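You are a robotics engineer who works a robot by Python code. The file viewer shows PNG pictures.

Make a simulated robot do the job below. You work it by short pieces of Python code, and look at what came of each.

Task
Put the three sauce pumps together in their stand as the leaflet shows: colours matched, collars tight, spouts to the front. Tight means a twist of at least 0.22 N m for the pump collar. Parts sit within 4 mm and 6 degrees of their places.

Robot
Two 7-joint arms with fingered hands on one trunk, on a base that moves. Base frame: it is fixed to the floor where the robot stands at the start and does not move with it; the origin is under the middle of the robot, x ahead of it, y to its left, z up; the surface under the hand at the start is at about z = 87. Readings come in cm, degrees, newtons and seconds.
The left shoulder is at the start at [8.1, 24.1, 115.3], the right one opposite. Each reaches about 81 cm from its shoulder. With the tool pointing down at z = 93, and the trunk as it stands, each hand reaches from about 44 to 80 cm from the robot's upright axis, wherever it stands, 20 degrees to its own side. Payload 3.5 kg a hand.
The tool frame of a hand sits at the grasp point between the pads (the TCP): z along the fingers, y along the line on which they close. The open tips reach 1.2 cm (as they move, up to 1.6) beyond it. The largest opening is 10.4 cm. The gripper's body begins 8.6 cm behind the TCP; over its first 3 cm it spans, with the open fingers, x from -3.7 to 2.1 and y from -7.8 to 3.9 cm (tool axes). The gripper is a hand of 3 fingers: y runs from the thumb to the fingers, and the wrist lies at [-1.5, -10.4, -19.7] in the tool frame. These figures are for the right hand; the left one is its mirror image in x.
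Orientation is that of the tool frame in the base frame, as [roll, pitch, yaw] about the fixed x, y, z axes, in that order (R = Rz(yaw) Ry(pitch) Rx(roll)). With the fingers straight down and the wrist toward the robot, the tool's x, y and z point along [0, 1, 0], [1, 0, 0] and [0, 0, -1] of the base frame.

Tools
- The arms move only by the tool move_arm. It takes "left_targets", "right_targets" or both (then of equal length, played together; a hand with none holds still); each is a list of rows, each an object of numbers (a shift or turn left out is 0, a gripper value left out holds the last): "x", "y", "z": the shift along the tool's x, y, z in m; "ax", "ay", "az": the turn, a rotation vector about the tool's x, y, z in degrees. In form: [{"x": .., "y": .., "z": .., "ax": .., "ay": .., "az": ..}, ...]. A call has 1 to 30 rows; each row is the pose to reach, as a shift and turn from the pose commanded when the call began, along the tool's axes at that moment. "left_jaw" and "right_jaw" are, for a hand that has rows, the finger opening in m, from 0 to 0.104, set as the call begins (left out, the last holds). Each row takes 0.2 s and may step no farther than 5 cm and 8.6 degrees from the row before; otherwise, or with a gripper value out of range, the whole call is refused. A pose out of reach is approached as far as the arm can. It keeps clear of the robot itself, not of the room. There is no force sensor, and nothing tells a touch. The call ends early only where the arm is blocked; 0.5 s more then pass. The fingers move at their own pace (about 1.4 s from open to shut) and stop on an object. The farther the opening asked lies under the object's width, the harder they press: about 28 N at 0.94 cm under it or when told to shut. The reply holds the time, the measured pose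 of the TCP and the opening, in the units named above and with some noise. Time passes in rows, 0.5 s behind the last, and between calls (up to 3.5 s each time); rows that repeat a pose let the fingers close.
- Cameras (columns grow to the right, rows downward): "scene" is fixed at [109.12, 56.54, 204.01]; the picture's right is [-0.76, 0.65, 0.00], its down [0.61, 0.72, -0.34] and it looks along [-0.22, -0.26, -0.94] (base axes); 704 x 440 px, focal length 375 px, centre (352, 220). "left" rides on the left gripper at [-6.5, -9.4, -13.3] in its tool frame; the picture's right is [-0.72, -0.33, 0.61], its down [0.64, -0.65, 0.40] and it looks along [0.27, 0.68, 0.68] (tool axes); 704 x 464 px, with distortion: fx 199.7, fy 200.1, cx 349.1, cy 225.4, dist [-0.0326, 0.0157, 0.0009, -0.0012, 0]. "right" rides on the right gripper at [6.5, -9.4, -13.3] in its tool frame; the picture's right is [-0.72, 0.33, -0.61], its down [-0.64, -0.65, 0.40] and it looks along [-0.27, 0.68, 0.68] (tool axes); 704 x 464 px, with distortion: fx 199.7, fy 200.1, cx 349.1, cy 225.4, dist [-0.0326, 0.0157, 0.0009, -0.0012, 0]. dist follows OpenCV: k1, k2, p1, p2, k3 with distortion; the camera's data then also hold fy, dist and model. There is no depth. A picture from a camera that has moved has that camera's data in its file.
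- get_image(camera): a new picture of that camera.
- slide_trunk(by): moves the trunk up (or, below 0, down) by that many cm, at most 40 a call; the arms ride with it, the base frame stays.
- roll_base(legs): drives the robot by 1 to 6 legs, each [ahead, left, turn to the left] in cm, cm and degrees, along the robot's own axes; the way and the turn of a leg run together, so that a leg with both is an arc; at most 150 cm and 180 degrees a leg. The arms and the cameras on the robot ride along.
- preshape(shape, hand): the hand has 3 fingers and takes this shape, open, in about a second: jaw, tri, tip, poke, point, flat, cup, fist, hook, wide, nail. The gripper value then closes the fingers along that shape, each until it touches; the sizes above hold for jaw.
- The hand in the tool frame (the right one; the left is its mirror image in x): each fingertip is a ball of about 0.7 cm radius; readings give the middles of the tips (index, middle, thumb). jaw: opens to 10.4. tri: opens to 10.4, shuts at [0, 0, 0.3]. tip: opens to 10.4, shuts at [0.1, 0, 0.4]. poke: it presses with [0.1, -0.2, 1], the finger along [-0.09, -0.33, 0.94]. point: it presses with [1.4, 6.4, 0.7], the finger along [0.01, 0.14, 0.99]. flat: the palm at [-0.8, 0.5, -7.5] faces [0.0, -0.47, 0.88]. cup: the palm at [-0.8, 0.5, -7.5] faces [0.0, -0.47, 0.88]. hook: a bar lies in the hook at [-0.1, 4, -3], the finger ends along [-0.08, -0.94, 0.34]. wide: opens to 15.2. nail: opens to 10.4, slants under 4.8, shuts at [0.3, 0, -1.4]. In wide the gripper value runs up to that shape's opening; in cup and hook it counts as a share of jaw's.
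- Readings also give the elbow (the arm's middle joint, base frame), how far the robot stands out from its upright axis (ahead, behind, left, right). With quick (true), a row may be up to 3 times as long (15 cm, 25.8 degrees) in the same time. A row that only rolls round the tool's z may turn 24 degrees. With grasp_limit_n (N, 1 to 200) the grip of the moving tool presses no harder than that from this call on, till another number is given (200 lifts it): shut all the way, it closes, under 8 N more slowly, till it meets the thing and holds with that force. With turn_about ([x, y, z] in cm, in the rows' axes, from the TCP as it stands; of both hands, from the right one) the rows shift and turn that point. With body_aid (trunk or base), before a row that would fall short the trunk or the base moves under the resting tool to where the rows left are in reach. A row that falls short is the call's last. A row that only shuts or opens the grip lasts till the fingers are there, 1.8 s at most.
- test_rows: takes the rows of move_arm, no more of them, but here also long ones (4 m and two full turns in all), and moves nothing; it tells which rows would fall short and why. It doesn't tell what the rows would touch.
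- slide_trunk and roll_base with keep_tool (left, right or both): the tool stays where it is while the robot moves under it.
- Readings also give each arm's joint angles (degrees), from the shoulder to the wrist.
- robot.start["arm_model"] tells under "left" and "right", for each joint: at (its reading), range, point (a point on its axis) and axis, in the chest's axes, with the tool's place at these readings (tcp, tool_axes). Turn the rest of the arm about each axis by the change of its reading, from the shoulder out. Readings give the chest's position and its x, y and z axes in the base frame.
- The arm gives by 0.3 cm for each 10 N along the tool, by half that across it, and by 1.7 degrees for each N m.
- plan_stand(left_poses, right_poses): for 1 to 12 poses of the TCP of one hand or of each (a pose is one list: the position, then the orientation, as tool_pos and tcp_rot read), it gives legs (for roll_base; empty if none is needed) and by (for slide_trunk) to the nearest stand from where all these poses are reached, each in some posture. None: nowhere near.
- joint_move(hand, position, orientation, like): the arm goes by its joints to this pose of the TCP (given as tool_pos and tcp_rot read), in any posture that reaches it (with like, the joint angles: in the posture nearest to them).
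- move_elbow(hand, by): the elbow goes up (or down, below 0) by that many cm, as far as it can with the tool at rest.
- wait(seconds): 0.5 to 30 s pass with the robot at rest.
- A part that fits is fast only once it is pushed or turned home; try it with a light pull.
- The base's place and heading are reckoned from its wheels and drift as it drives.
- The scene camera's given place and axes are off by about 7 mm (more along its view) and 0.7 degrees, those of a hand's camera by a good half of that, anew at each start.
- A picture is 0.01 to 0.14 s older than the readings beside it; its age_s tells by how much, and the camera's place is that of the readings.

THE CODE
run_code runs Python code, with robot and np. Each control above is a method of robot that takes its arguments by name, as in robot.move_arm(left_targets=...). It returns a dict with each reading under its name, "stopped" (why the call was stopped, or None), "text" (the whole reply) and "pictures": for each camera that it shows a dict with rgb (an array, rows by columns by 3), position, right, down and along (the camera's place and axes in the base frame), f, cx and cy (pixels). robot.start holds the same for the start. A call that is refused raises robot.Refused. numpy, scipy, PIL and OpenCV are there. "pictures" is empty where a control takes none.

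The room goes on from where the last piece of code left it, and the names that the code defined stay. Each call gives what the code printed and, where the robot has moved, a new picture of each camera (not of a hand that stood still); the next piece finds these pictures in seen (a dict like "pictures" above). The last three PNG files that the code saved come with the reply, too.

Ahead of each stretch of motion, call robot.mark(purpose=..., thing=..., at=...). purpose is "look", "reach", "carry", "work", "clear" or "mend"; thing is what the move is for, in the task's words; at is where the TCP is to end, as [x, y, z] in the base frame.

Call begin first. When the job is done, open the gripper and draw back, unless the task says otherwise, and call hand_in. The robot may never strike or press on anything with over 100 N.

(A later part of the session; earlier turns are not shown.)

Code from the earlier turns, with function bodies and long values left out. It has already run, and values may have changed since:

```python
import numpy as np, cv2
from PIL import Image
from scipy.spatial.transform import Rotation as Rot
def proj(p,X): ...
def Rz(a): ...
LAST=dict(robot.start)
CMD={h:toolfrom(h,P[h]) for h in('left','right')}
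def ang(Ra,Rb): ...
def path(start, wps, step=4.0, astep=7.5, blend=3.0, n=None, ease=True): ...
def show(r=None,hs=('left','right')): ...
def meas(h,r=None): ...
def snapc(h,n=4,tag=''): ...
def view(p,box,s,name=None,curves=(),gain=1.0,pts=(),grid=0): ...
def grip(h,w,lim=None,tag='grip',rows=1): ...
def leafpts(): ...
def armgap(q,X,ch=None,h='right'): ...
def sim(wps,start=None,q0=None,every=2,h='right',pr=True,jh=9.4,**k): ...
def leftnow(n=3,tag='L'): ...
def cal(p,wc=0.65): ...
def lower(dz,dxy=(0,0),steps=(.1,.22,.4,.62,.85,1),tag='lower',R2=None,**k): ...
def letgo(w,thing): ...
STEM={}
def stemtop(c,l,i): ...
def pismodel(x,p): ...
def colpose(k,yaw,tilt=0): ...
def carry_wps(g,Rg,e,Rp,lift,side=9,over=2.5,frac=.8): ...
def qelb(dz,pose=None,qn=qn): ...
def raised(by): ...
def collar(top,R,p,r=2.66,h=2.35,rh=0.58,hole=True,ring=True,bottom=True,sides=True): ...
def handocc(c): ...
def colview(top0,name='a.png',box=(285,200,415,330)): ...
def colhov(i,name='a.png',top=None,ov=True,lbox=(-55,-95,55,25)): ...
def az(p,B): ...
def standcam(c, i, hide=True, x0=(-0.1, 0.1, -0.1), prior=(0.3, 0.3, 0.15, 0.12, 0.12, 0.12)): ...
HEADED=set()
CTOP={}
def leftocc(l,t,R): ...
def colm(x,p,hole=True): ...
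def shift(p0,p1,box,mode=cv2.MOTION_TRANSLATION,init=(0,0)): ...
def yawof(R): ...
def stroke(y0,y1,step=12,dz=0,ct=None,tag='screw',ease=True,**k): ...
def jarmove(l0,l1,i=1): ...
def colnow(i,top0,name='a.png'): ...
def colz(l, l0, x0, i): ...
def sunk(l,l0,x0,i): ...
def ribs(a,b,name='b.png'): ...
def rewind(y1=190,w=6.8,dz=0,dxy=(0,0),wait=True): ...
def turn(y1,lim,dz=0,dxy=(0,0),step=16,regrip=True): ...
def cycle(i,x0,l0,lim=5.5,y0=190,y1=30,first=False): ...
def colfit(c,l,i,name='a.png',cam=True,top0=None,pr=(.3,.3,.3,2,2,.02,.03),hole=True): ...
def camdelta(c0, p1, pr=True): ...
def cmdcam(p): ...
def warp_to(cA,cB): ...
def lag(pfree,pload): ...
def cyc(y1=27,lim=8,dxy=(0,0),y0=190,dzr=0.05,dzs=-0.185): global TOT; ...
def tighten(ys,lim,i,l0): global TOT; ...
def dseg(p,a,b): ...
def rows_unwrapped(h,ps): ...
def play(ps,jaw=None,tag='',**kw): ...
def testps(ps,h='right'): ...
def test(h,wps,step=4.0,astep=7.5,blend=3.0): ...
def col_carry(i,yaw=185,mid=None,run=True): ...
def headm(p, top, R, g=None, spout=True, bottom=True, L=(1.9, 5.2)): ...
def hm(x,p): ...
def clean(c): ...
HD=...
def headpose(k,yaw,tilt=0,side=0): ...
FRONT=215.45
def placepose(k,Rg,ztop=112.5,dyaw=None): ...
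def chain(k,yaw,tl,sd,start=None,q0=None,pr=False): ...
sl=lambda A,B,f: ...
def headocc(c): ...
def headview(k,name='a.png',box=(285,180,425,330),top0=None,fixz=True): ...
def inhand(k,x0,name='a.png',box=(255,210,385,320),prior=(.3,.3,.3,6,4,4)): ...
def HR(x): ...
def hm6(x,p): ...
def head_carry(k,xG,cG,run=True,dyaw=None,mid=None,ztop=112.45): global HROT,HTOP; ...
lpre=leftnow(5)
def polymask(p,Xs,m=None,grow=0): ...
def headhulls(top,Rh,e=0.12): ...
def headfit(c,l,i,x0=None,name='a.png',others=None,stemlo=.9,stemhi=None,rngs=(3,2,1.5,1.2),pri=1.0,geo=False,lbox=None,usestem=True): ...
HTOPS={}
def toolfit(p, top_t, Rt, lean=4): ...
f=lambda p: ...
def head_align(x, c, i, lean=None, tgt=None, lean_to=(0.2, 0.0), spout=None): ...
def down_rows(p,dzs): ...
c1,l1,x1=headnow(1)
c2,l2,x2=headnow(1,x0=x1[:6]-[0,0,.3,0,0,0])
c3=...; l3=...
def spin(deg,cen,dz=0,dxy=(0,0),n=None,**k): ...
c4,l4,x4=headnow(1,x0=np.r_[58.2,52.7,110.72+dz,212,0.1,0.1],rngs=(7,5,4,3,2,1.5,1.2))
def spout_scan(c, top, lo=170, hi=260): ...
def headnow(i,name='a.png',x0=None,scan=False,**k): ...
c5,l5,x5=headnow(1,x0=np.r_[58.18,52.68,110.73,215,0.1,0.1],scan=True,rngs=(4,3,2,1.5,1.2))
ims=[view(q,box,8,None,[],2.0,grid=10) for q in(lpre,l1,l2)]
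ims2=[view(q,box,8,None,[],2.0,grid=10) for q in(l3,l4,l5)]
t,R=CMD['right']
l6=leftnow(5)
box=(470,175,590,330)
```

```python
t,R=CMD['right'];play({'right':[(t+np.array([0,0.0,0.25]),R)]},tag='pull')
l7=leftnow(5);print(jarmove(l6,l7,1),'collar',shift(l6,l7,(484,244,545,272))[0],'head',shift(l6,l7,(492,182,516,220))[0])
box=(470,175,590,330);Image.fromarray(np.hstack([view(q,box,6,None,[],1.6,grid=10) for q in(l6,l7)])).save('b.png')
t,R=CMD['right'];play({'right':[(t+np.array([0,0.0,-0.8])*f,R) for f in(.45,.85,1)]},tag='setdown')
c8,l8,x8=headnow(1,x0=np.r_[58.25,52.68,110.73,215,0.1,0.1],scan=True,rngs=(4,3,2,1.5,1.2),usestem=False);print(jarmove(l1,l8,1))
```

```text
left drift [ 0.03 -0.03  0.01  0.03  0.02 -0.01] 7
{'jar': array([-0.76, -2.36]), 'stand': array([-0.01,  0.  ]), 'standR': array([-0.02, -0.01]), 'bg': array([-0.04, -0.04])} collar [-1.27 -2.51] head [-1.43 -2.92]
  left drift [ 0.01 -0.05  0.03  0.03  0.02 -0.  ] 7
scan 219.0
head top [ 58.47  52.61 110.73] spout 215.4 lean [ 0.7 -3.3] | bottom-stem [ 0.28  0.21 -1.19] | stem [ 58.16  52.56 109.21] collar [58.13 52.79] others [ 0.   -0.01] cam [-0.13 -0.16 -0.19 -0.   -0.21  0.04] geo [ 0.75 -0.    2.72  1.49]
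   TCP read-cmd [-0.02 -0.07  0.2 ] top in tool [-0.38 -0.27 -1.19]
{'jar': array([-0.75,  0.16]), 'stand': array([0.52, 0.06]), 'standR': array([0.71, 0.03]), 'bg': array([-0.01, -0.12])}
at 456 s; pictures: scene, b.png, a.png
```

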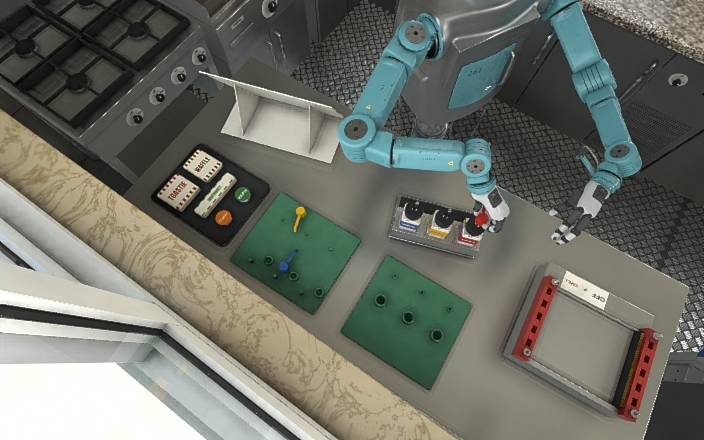

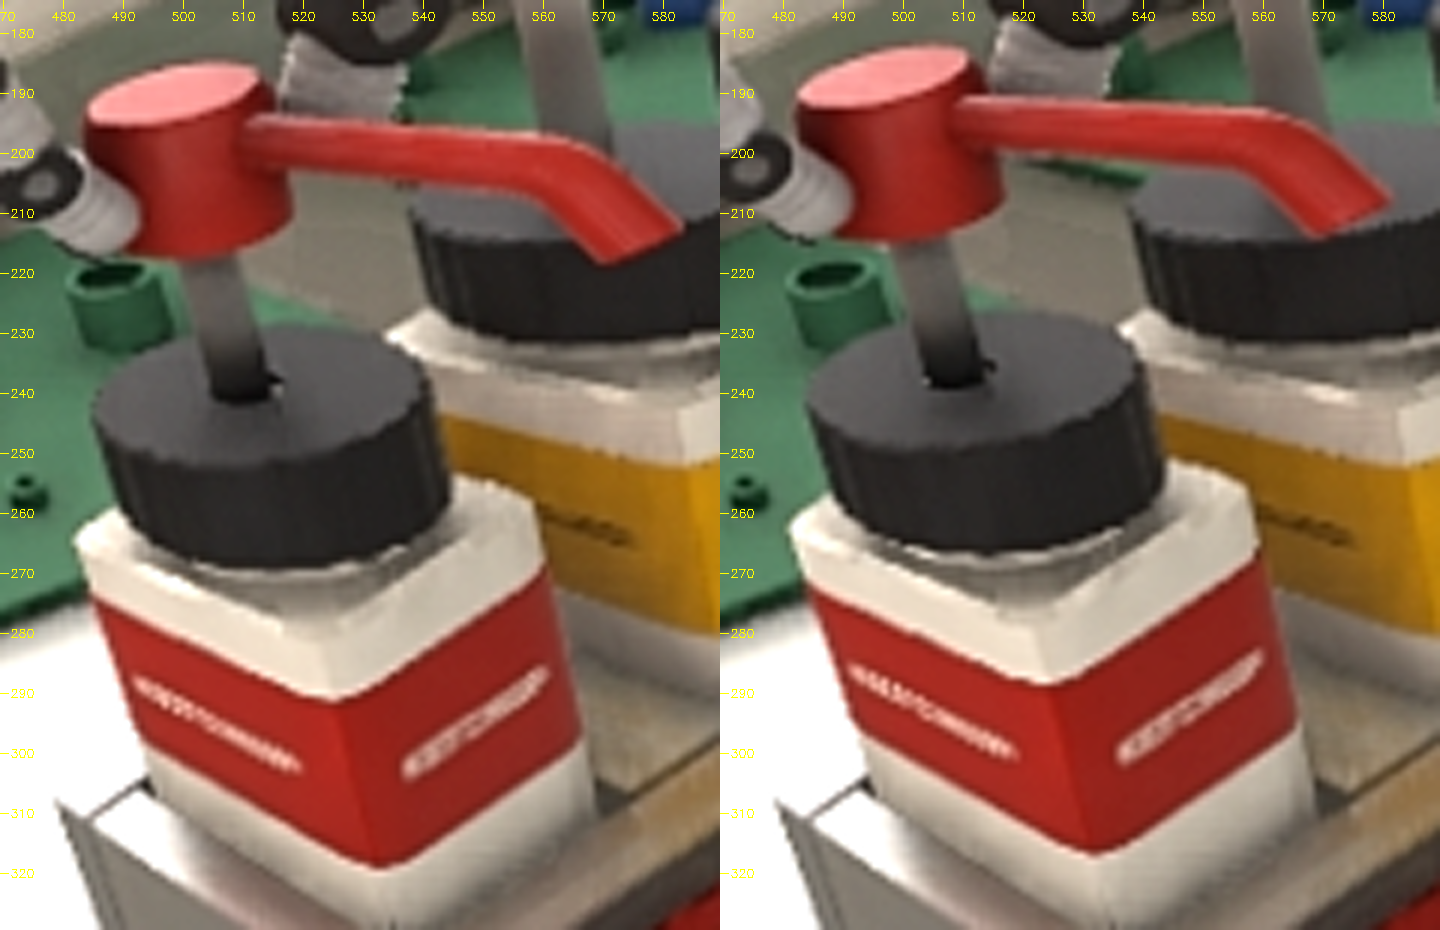

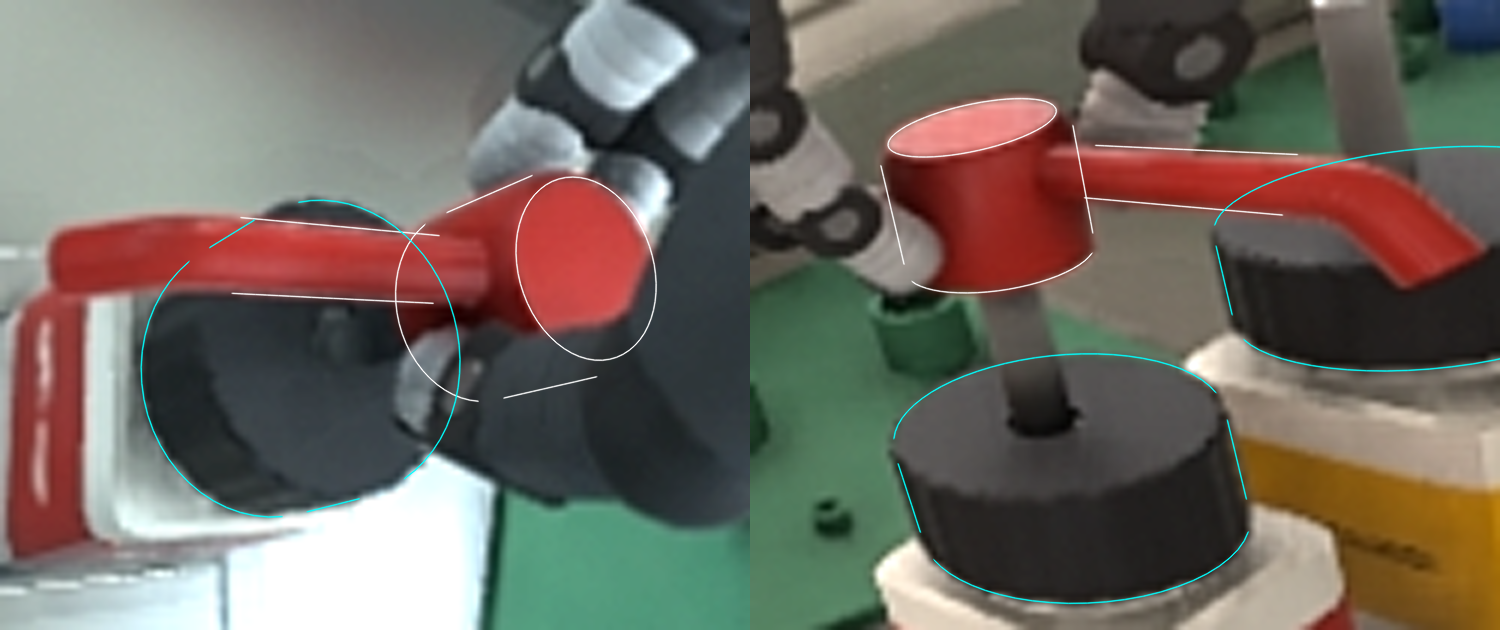

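```python
def recentre(x,c,lean_gain=0.8,gain=0.85,dz=0):
    t,R=CMD['right'];n=np.r_[x[4:6]*lean_gain/57.3,1];D=Rz((FRONT-x[3]+180)%360-180)@Rot.from_rotvec(np.cross(n,[0,0,1.])).as_matrix()
    mid=x[:3]-HR(x)[:,2]*1.4;tc=c['tool'][0]-x[12:15];p=(t+(D-np.eye(3))@(tc-mid)+np.r_[(x[8:10]-mid[:2])*gain,dz],D@R);print('shift',p[0]-t,'turn',round(ang(R,p[1]),1))
    return play({'right':[((t+p[0])/2,sl(R,p[1],.5)),p]},tag='centre')
recentre(x8,c8,dz=0.05);print(LAST['right_fingertips'])
c9,l9,x9=headnow(1,x0=np.r_[58.2,52.75,110.73,215,0.1,0.1],scan=True,rngs=(4,3,2,1.5,1.2),usestem=False);print(jarmove(l1,l9,1))
```

```text
shift [-0.28  0.09  0.04] turn 2.7
[[0.64, 1.51, 0.49], [-1.06, 1.68, 0.32], [0.03, -2.24, 0.35]]
  left drift [ 0.01 -0.05  0.02  0.03  0.02 -0.01] 7
scan 218.0
head top [ 58.19  52.63 110.73] spout 216.1 lean [-1.1 -2.3] | bottom-stem [ 0.08  0.18 -1.2 ] | stem [ 58.16  52.56 109.21] collar [58.11 52.79] others [-0.01 -0.01] cam [-0.13 -0.11 -0.14  0.01 -0.03  0.  ] geo [ 0.75 -0.    2.72  1.49]
   TCP read-cmd [ 0.02 -0.15 -0.02] top in tool [-0.41 -0.32 -1.22]
{'jar': array([-0.61,  0.22]), 'stand': array([0.54, 0.06]), 'standR': array([0.76, 0.02]), 'bg': array([ 0.  , -0.08])}
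at 457 s; pictures: scene, a.png
```

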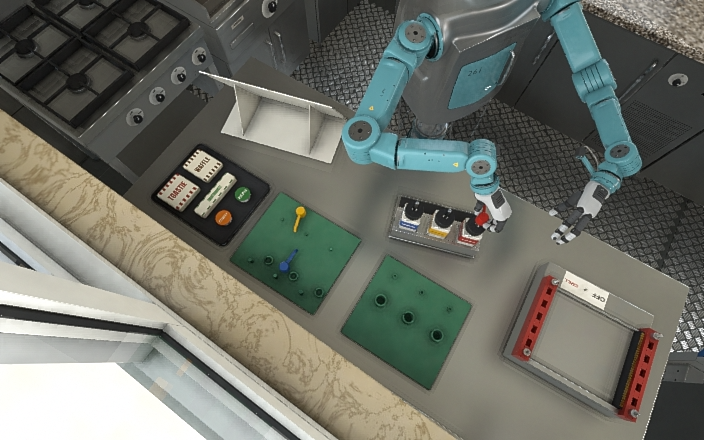

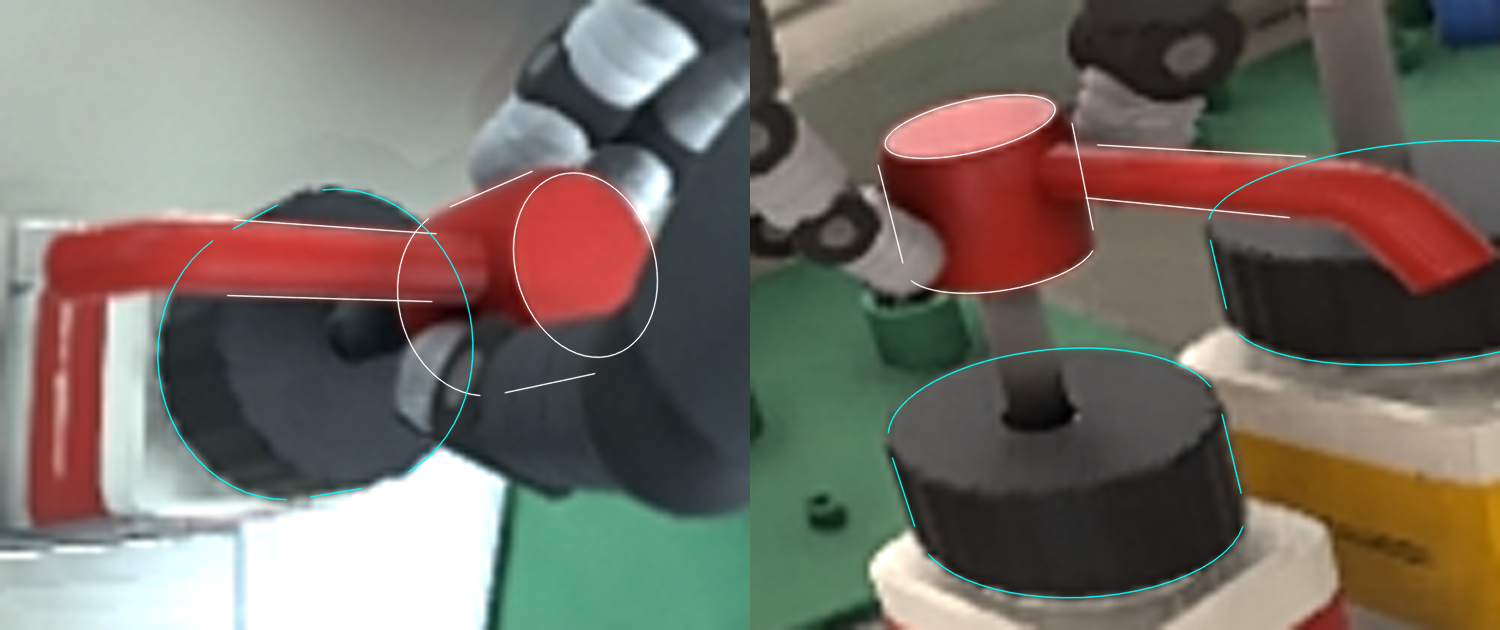

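```python
letgo(4.8,'red pump head');print(LAST['right_fingertips'])
c10,l10,x10=headnow(1,x0=x9[:6],scan=True,rngs=(4,3,2,1.5,1.2),usestem=False);print(jarmove(l1,l10,1))
```

```text
[[0.61, 3.01, 0.43], [-1.12, 3.07, 0.43], [-0.04, -3.17, 0.34]]
  left drift [ 0.02 -0.04  0.01  0.04  0.01 -0.01] 7
scan 214.0
head top [ 58.1   52.76 110.7 ] spout 215.7 lean [-1.5 -1.7] | bottom-stem [ 0.02  0.29 -1.22] | stem [ 58.16  52.56 109.21] collar [58.11 52.79] others [-0.02 -0.01] cam [-0.15 -0.06 -0.03  0.02 -0.04 -0.  ] geo [ 0.75 -0.    2.72  1.49]
   TCP read-cmd [-0.06 -0.03 -0.03] top in tool [-0.3  -0.17 -1.31]
{'jar': array([-0.46,  0.33]), 'stand': array([0.67, 0.2 ]), 'standR': array([1.03, 0.08]), 'bg': array([ 0.02, -0.06])}
at 459 s; pictures: scene, right, a.png
```

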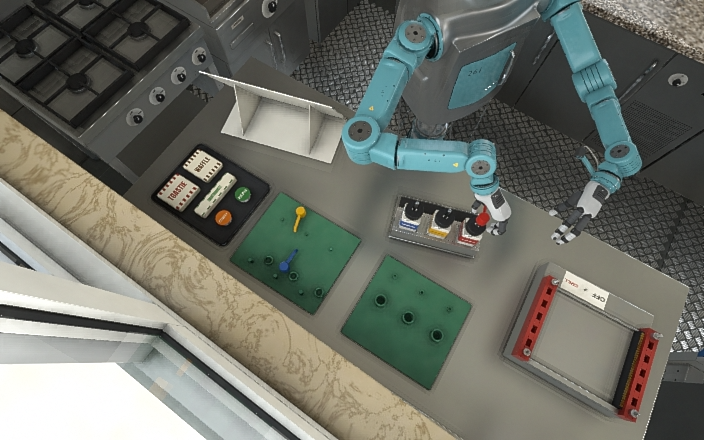

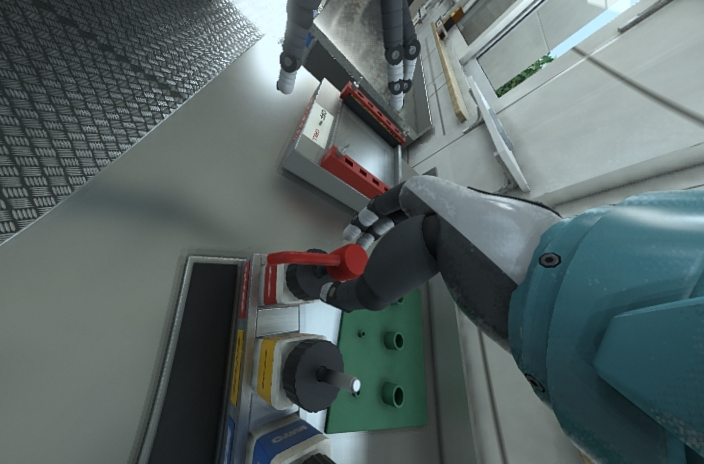

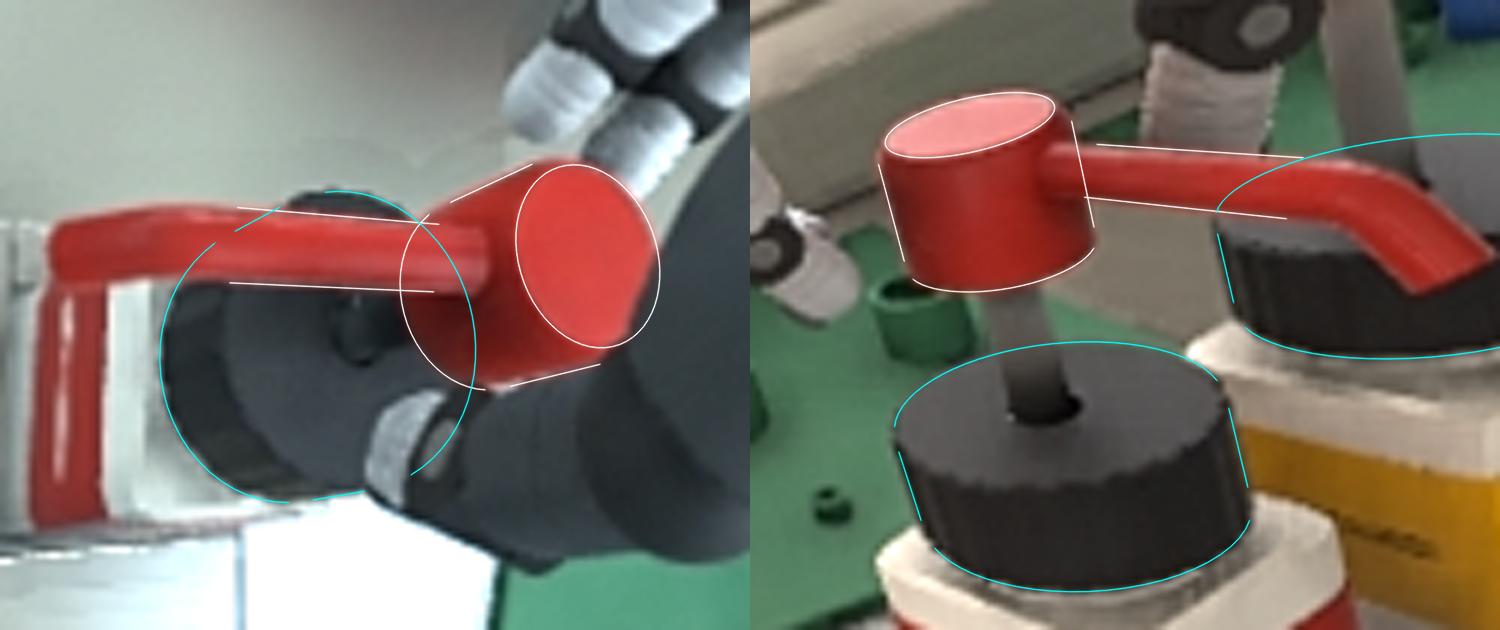

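```python
HEADED.add(1);HTOPS[1]=x10[:6].copy();CTOP[1]=np.r_[x10[8:10],104.35];STEM[1]=np.r_[58.13,52.78,109.21]
def head_reach(k,yaw,tl=0,sd=0,run=True,jaw=4.8,frac=.3,up=113.0):
    t,R=CMD['right'];g,Rg=headpose(k,yaw,tl,sd);d=(g-t)*[1,1,0];L=np.linalg.norm(d);d/=L
    y0=yawof(R)%360;mid=lambda f:sl(R,Rz((yaw-y0)*0)@Rg,f)
    w=[(np.r_[t[:2],up],R),(np.r_[(t+d*min(20,L*.45))[:2],up],mid(frac)),(g-d*3+[0,0,9],mid(.95)),(g+[0,0,5.5],Rg),(g+[0,0,2.8],Rg)]
    sim(w+[(g,Rg)],blend=1.6,jh=16.9,pr=False,astep=8);ps=path(CMD['right'],w,blend=1.6,astep=8);ps.append(ps[-1]);print([p[0].round(1).tolist() for p in ps[:4]])
    if testps(ps+[(g,Rg)]) and run:
        robot.mark(purpose='reach',thing={'red':'red','yel':'yellow','blue':'blue'}[k]+' pump head',at=[float(a) for a in g])
        play({'right':ps},{'right':jaw},'reachHead');show(hs=['right']);print(LAST['right_fingertips'],armgap(np.array(LAST['right_joint angles']),leafpts()));return True
head_reach('yel',-35,run=False,frac=.35)
```

```text
rows 20 max err 0.0 min leaf 8.2 min jars 13.3 min margin 9.0 q end [  71.  103. -109.  102.   50.  -69.  133.]
[[57.7, 52.8, 111.4], [59.1, 51.3, 113.0], [61.4, 48.5, 113.0], [63.7, 45.8, 113.0]]
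21 every row is in reach
at 459 s; pictures: scene
```

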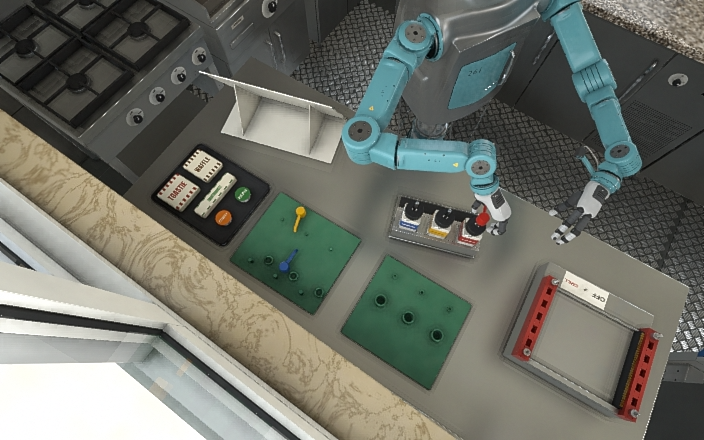

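```python
def head_reach(k,yaw,tl=0,sd=0,run=True,jaw=4.8,frac=.3,up=113.3):
    t,R=CMD['right'];g,Rg=headpose(k,yaw,tl,sd);d=(g-t)*[1,1,0];L=np.linalg.norm(d);d/=L;mid=lambda f:sl(R,Rg,f)
    s=(t+[0,0,1.0],R)
    w=[(np.r_[t[:2],up],R),(np.r_[(t+d*min(20,L*.45))[:2],up],mid(frac)),(g-d*3+[0,0,9],mid(.95)),(g+[0,0,5.5],Rg),(g+[0,0,2.8],Rg)]
    sim(w+[(g,Rg)],blend=1.6,jh=16.9,pr=False,astep=8);ps=[s]+path(s,w,blend=1.6,astep=8);ps.append(ps[-1]);print([p[0].round(1).tolist() for p in ps[:4]])
    if testps(ps+[(g,Rg)]) and run:
        robot.mark(purpose='reach',thing={'red':'red','yel':'yellow','blue':'blue'}[k]+' pump head',at=[float(a) for a in g])
        play({'right':ps},{'right':jaw},'reachHead');show(hs=['right']);print(LAST['right_fingertips'],armgap(np.array(LAST['right_joint angles']),leafpts()));return True
if head_reach('yel',-35,frac=.35):
    cH,xH=headview('yel',box=(255,170,395,320));l=leftnow(3);print('red head shift',shift(l10,l,(488,184,580,222))[0])
```

```text
rows 20 max err 0.0 min leaf 8.2 min jars 13.3 min margin 9.0 q end [  71.  103. -109.  102.   50.  -69.  133.]
[[57.7, 52.8, 110.3], [57.8, 52.8, 112.3], [59.5, 50.8, 113.3], [61.8, 48.1, 113.3]]
22 every row is in reach
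t 463.0 stopped: None
  right [91.92, 12.22, 92.59] [-180.0, -0.3, 54.9] w 4.71 q [73.9, 107.1, -106.7, 105.1, 50.5, -72.9, 129.6] elbow [74.97, -4.47, 129.31] | cmd [92.17 12.4  92.62]
[[0.58, 3.05, 0.39], [-1.12, 3.07, 0.43], [-0.04, -3.17, 0.34]] 8.819917060855571
fit [92.18, 12.28, 90.62, 36.15] n 103 mad 0.09 sd [0.02, 0.01, 0.26]
head middle in tool [-0.01  0.13  3.13] spout 36.1
  left drift [ 0.02 -0.04  0.02  0.04  0.02 -0.  ] 7
red head shift [0.07 0.25]
at 463 s; pictures: scene, right, a.png
```

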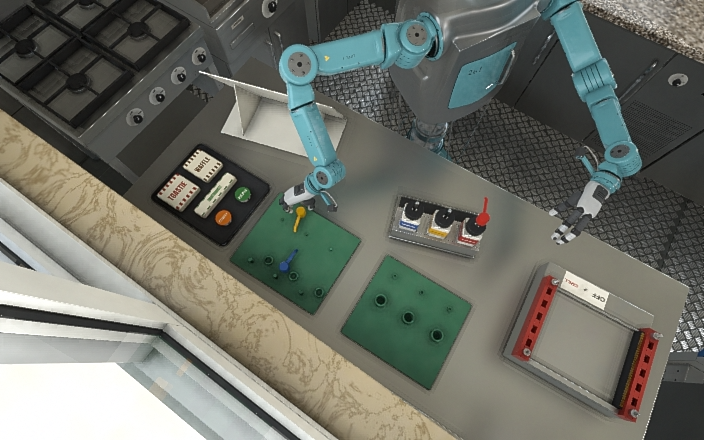

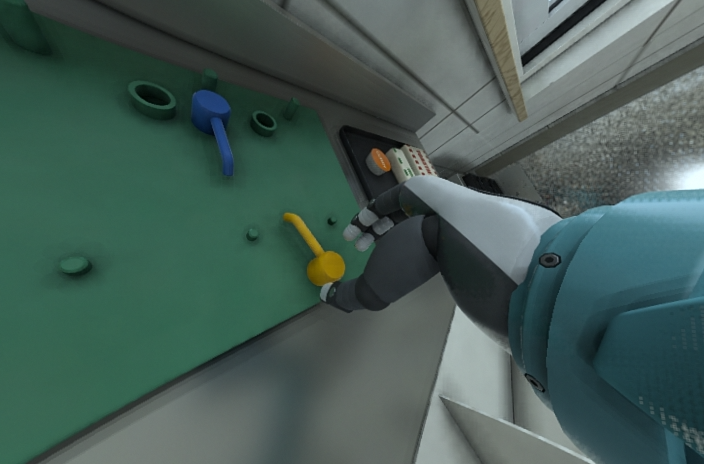

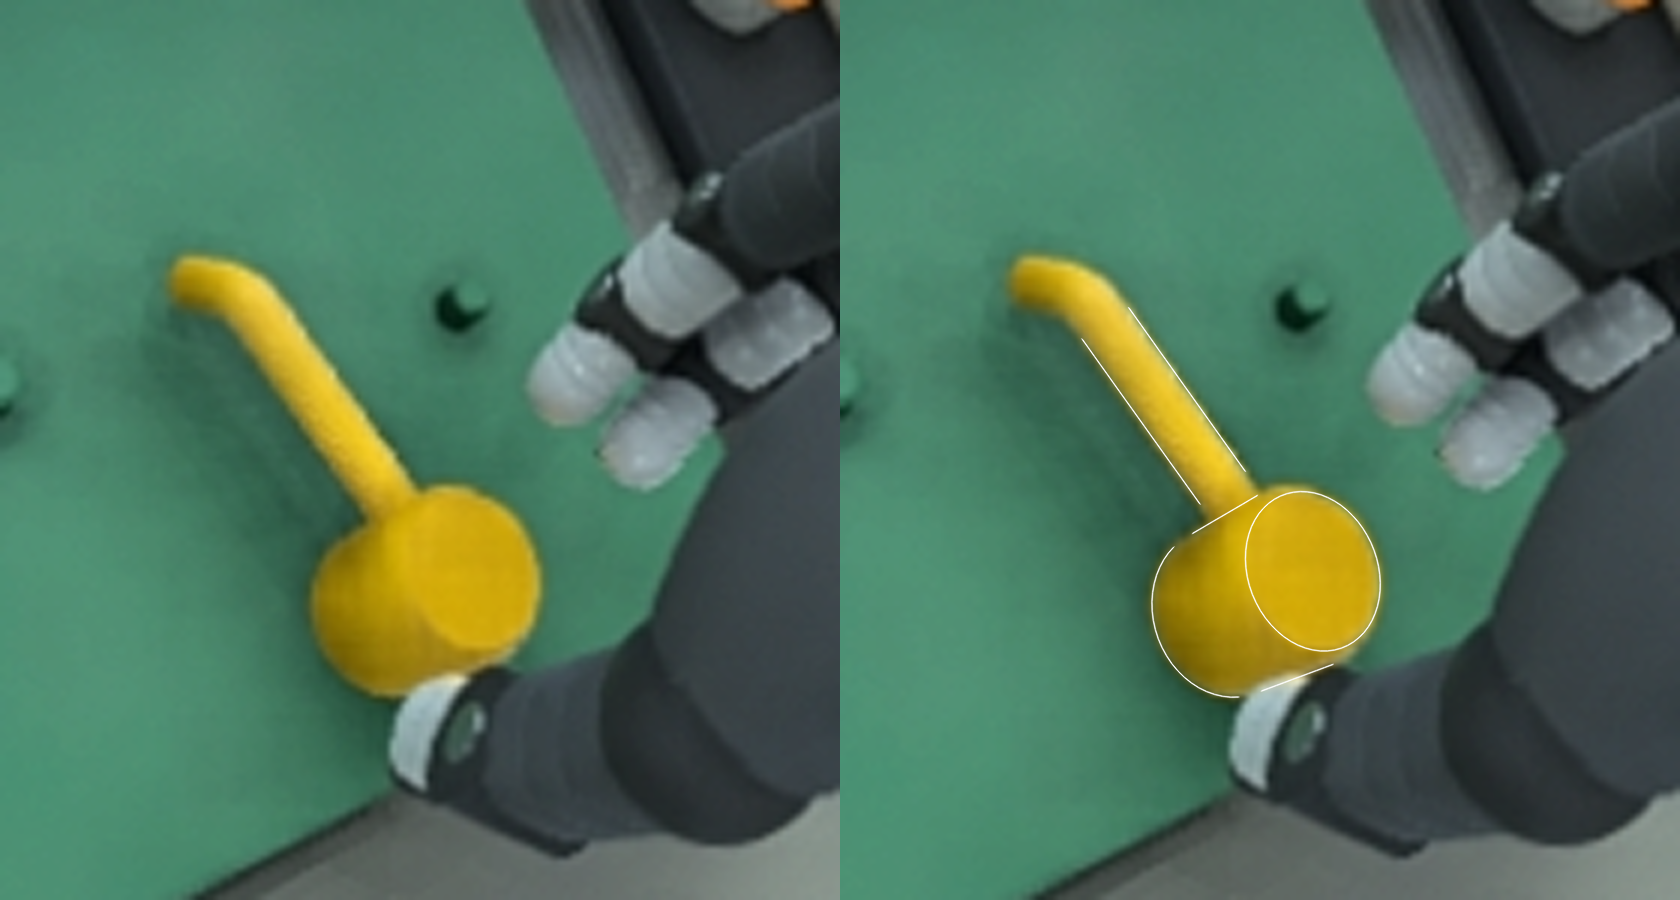

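```python
t,R=CMD['right'];tc,Rc=cH['tool'];HD['yel']=(xH[:3].copy(),xH[3]);m=Rc.T@(xH[:3]-[0,0,1.15]-tc)
d=R@np.array([m[0]+0.16,m[1]+0.1,0]);lower(m[2]-0.35,d[:2],steps=(.25,.6,.88,1));grip('right',0,15);show(hs=['right']);print(LAST['right_fingertips'])
cG,xG=inhand('yel',np.r_[xH,0.1,0.1],prior=(.3,.3,.01,6,1,1),box=(275,180,405,300))
```

```text
t 465.5 stopped: None
  right [92.46, 12.39, 89.82] [-180.0, -0.4, 55.0] w 2.26 q [72.2, 102.9, -110.5, 100.8, 49.9, -68.3, 133.0] elbow [75.62, -2.34, 128.24] | cmd [92.45 12.38 89.84]
[[0.61, 1.67, 0.37], [-1.16, 1.79, 0.38], [-0.01, -2.14, 0.35]]
fit [92.22, 12.04, 90.62, 36.86, 0.34, 0.3] n 63 mad 0.11 sd [0.04, 0.03, 0.01, 0.99, 0.94, 0.93]
top in tool [-0.39  0.02 -0.8 ] spout 36.9 lean [0.3 0.3]
at 466 s; pictures: scene, right, a.png
```

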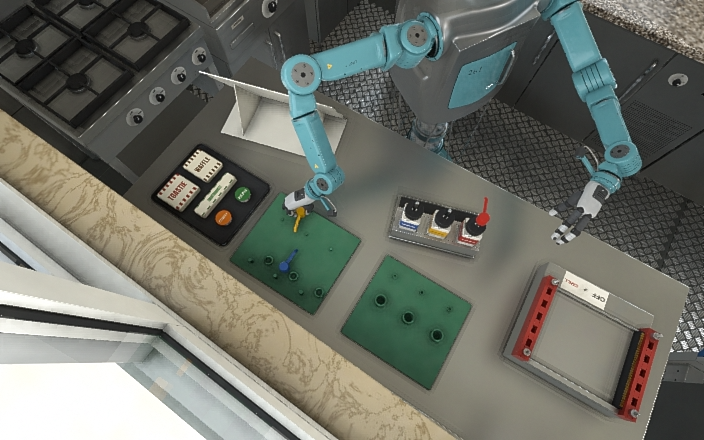

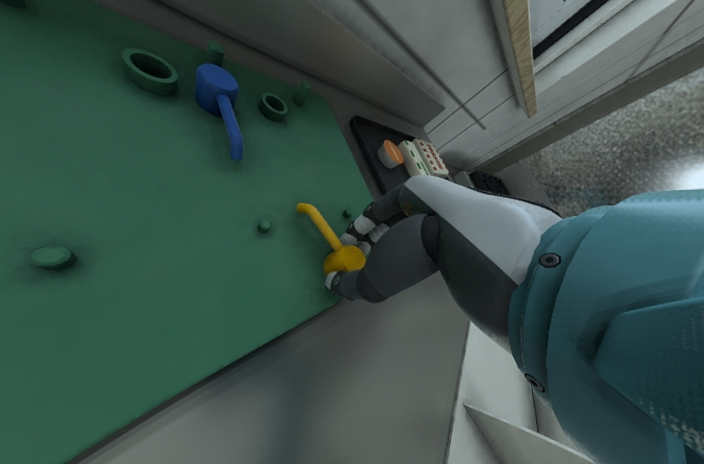

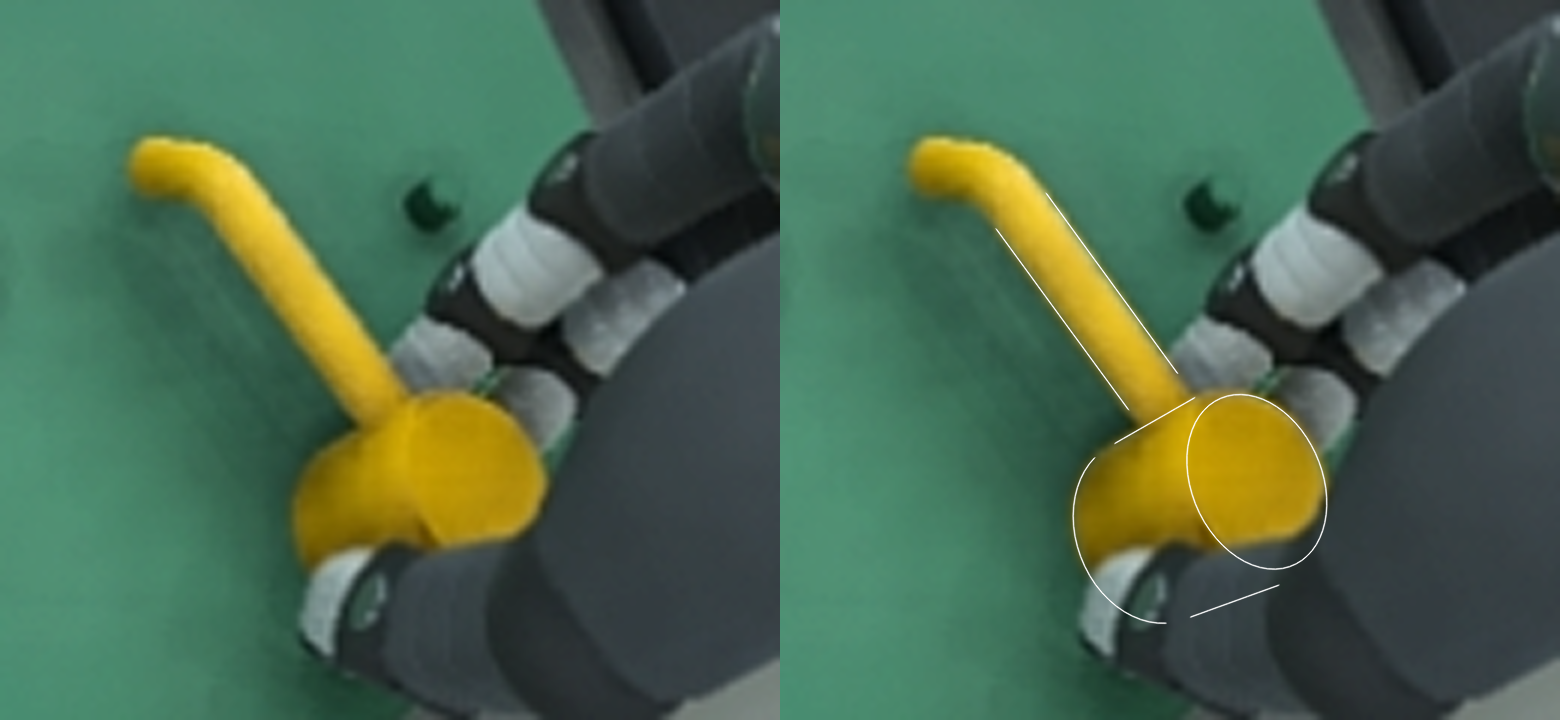

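```python
def head_hover(i,name='a.png'):
    c=handocc(cal(snapc('right',6,'hov')));l=leftnow(6);x=headfit(c,l,i,name=name,rngs=(5,4,3,2,1.5,1.2));return c,l,x
lpre=leftnow(5);xG2=xG.copy()
if head_carry('yel',xG,cG,dyaw=178.3):
    c,l,xF=head_hover(0)
```

```text
left drift [ 0.02 -0.04  0.01  0.03  0.02 -0.  ] 7
rows 26 max err 0.0 min leaf 8.7 min jars 16.6 min margin 11.0 q end [ 76.  73. -61. 101. 110. -73. -39.]
gaps {1: np.float64(6.1), -1: np.float64(2.1)} 27 [ 62.96  45.   111.55]
27 every row is in reach
t 471.1 stopped: None
  right [63.06, 45.04, 111.37] [179.8, 0.1, -126.7] w 2.16 q [73.8, 73.1, -58.0, 101.2, 109.2, -73.4, -38.8] elbow [76.75, 12.72, 124.97] | cmd [ 62.96  45.   111.55]
[[0.64, 1.74, 0.34], [-1.16, 1.79, 0.38], [-0.01, -1.88, 0.28]]
  left drift [ 0.03 -0.03  0.01  0.03  0.03 -0.01] 7
head top [ 63.35  45.3  112.42] spout -144.7 lean [1.7 0.7] | bottom-stem [-0.02 -0.09  0.49] | stem [ 63.29  45.36 109.21] collar [63.31 45.34] others [0.01 0.02] cam [-0.08  0.12  0.16 -0.51 -0.05  0.27] geo [ 0.75 -0.    2.72  1.49]
at 471 s; pictures: scene, right, a.png
```

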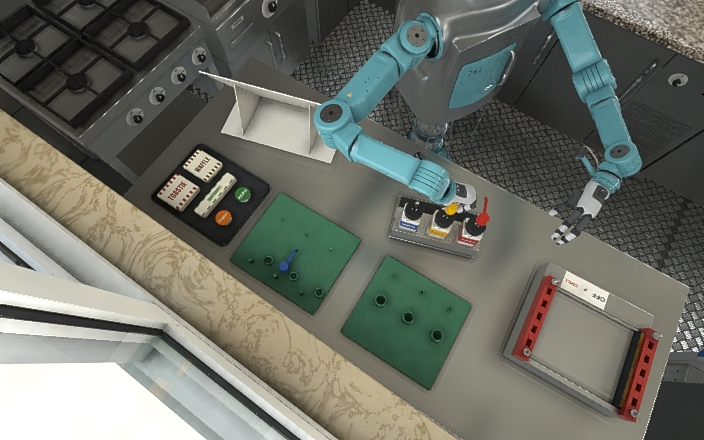

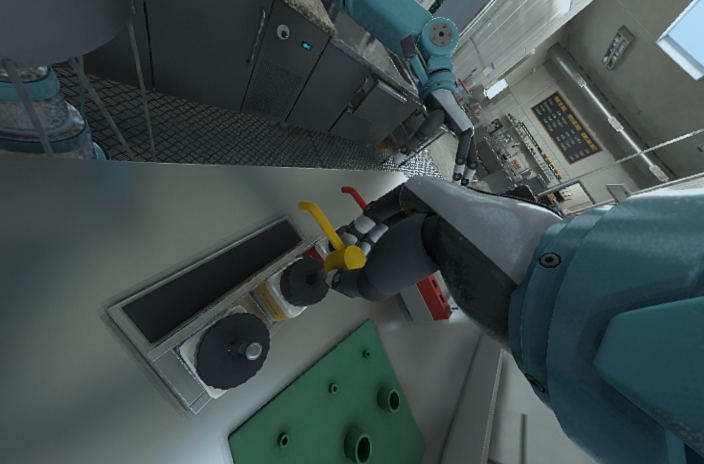

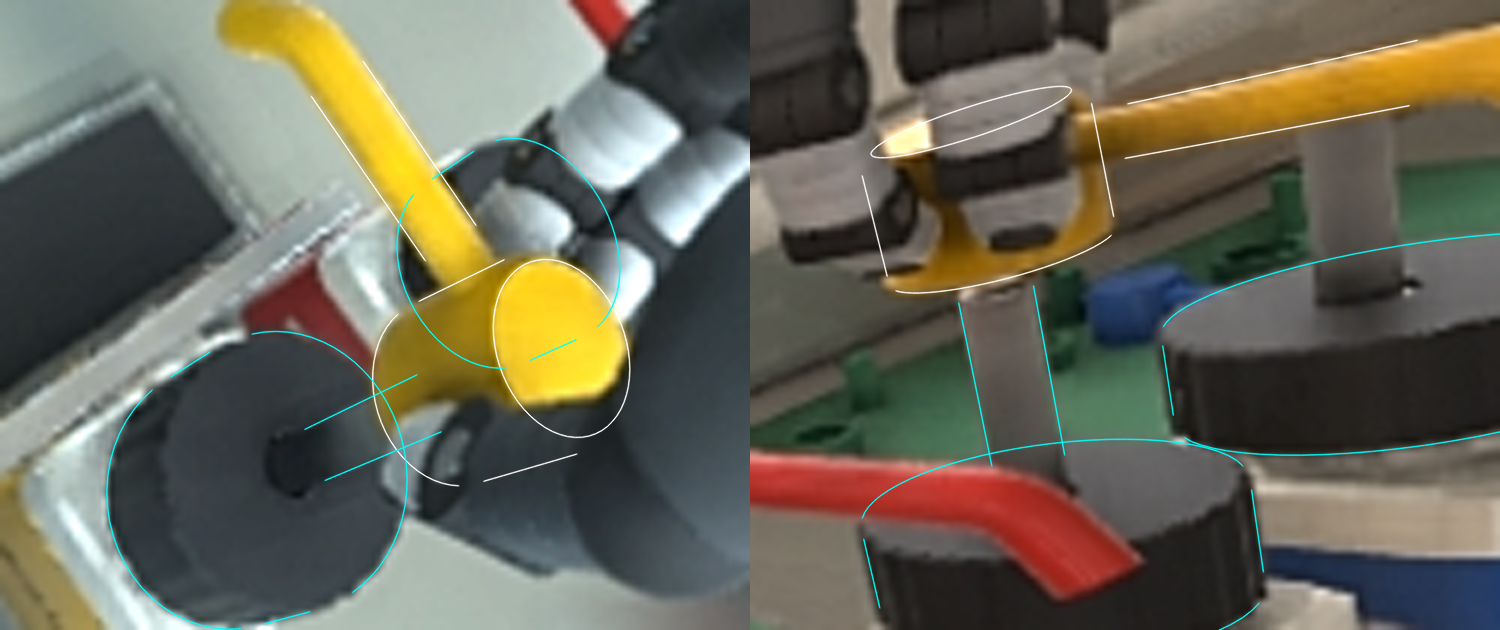

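```python
p=head_align(xF,c,0,lean=(1.2,0.5),tgt=(63.29,45.35),lean_to=(0,0));print(p[0]-CMD['right'][0],ang(p[1],CMD['right'][1]))
tc,Rc=c['tool'];HTOP=Rc.T@(xF[:3]-(tc-xF[12:15]));HROT=Rc.T@HR(xF);print(HTOP);Z0=p[0][2];TOP0=xF[2]
play({'right':down_rows(p,[.1,.25,.5,.85,1.3,1.65,1.8])},tag='headOn');show(hs=['right']);print(LAST['right_fingertips'])
c1,l1,x1=headnow(0,x0=np.r_[63.29,45.35,111.23,215.4,.1,.1],usestem=False)
```

```text
[-0.01  0.07 -0.01] 1.3092843993864578
[-0.52  0.02 -1.09]
t 472.8 stopped: None
  right [62.95, 45.11, 110.25] [-179.8, 1.3, -126.6] w 2.18 q [75.9, 73.9, -62.8, 102.3, 108.7, -70.3, -39.7] elbow [76.77, 12.53, 125.37] | cmd [ 62.95  45.08 109.74]
[[0.64, 1.74, 0.34], [-1.16, 1.79, 0.38], [-0.01, -1.88, 0.28]]
  left drift [-0.01 -0.07  0.03  0.02  0.02 -0.01] 7
head top [ 63.23  45.37 111.24] spout 214.9 lean [-1.1 -0.6] | bottom-stem [ 0.    0.12 -0.69] | stem [ 63.28  45.28 109.21] collar [63.32 45.32] others [0.02 0.01] cam [-0.01 -0.04 -0.17 -0.19 -0.04  0.18] geo [ 0.75 -0.    2.72  1.49]
   TCP read-cmd [-0.    0.03  0.51] top in tool [-0.39 -0.08 -1.17]
at 473 s; pictures: scene, right, a.png
```

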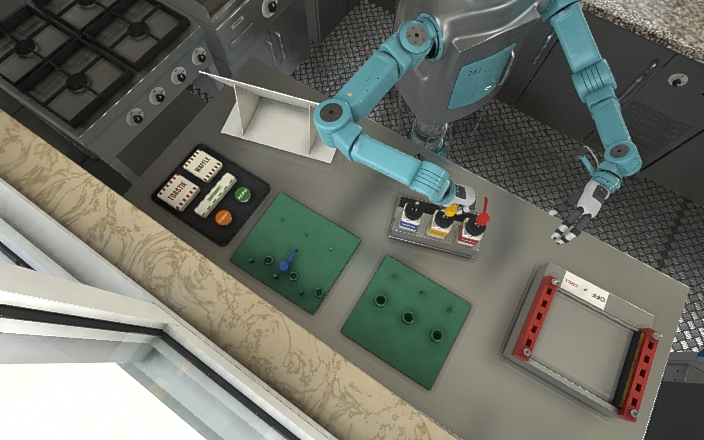

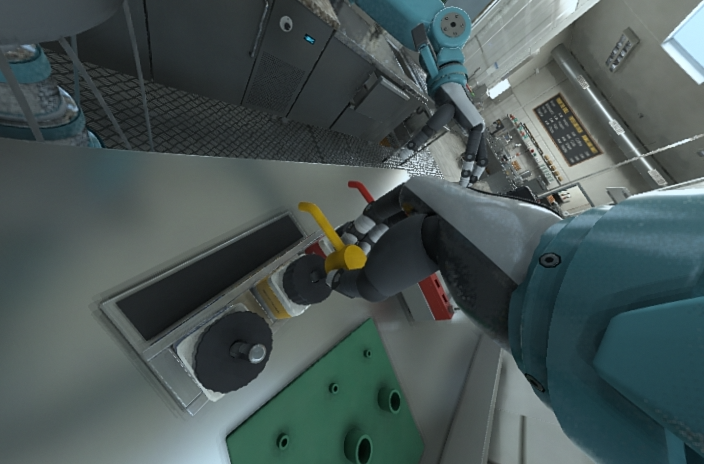

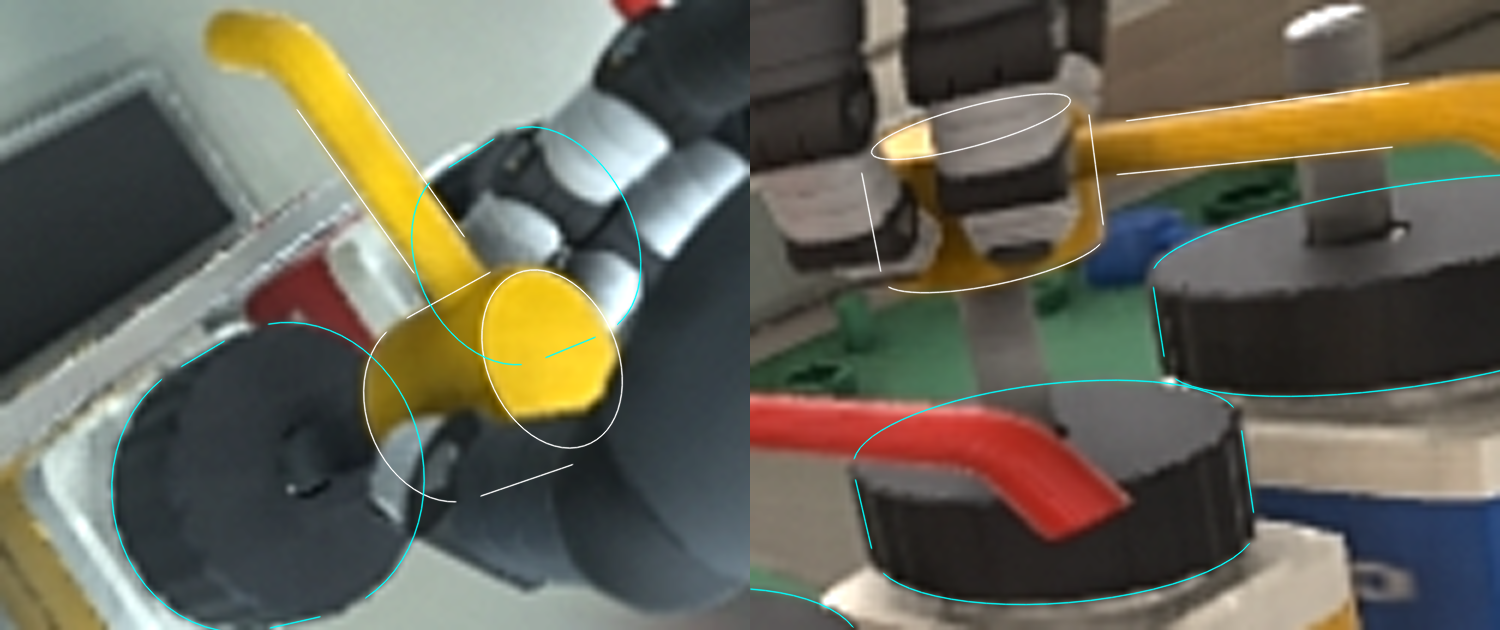

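```python
robot.mark(purpose='work',thing='yellow pump head',at=[float(a) for a in CMD['right'][0]-[0,0,.8]])
t,R=CMD['right'];back=-R[:,1]*[1,1,0]
play({'right':[(t+(np.array([0,0,-0.82])+back*0.05)*f,R) for f in(.2,.55,.85,1)]},{'right':0},'pushHead',grasp_limit_n=21)
print(LAST['right_tool_pos'],LAST['right_tcp_rot'],LAST['right_grip_width'],LAST['right_fingertips'])
dz=meas('right')[0][2]-110.25
c2,l2,x2=headnow(0,x0=np.r_[63.25,45.35,111.24+dz+.1,215.4,.1,.1],usestem=False,scan=True,rngs=(4,3,2,1.5,1.2));print(jarmove(l1,l2,0))
```

```text
[62.93, 44.98, 109.59] [-179.9, 1.4, -126.6] 2.13 [[0.69, 1.61, 0.29], [-1.08, 1.82, 0.3], [-0.01, -1.88, 0.28]]
  left drift [-0.02 -0.09  0.05  0.03  0.02 -0.01] 7
scan 224.0
head top [ 63.13  45.32 110.69] spout 215.8 lean [-2.1 -1.6] | bottom-stem [-0.05  0.12 -1.24] | stem [ 63.28  45.28 109.21] collar [63.31 45.33] others [0.01 0.02] cam [ 0.07 -0.09 -0.35 -0.07 -0.06  0.23] geo [ 0.75 -0.    2.72  1.49]
   TCP read-cmd [-0.06 -0.07  0.67] top in tool [-0.33 -0.09 -1.2 ]
{'jar': array([-0.3 ,  0.17]), 'stand': array([-0.25,  0.01]), 'standR': array([-0.38,  0.11]), 'bg': array([-0.03,  0.06])}
at 474 s; pictures: scene, right, a.png
```

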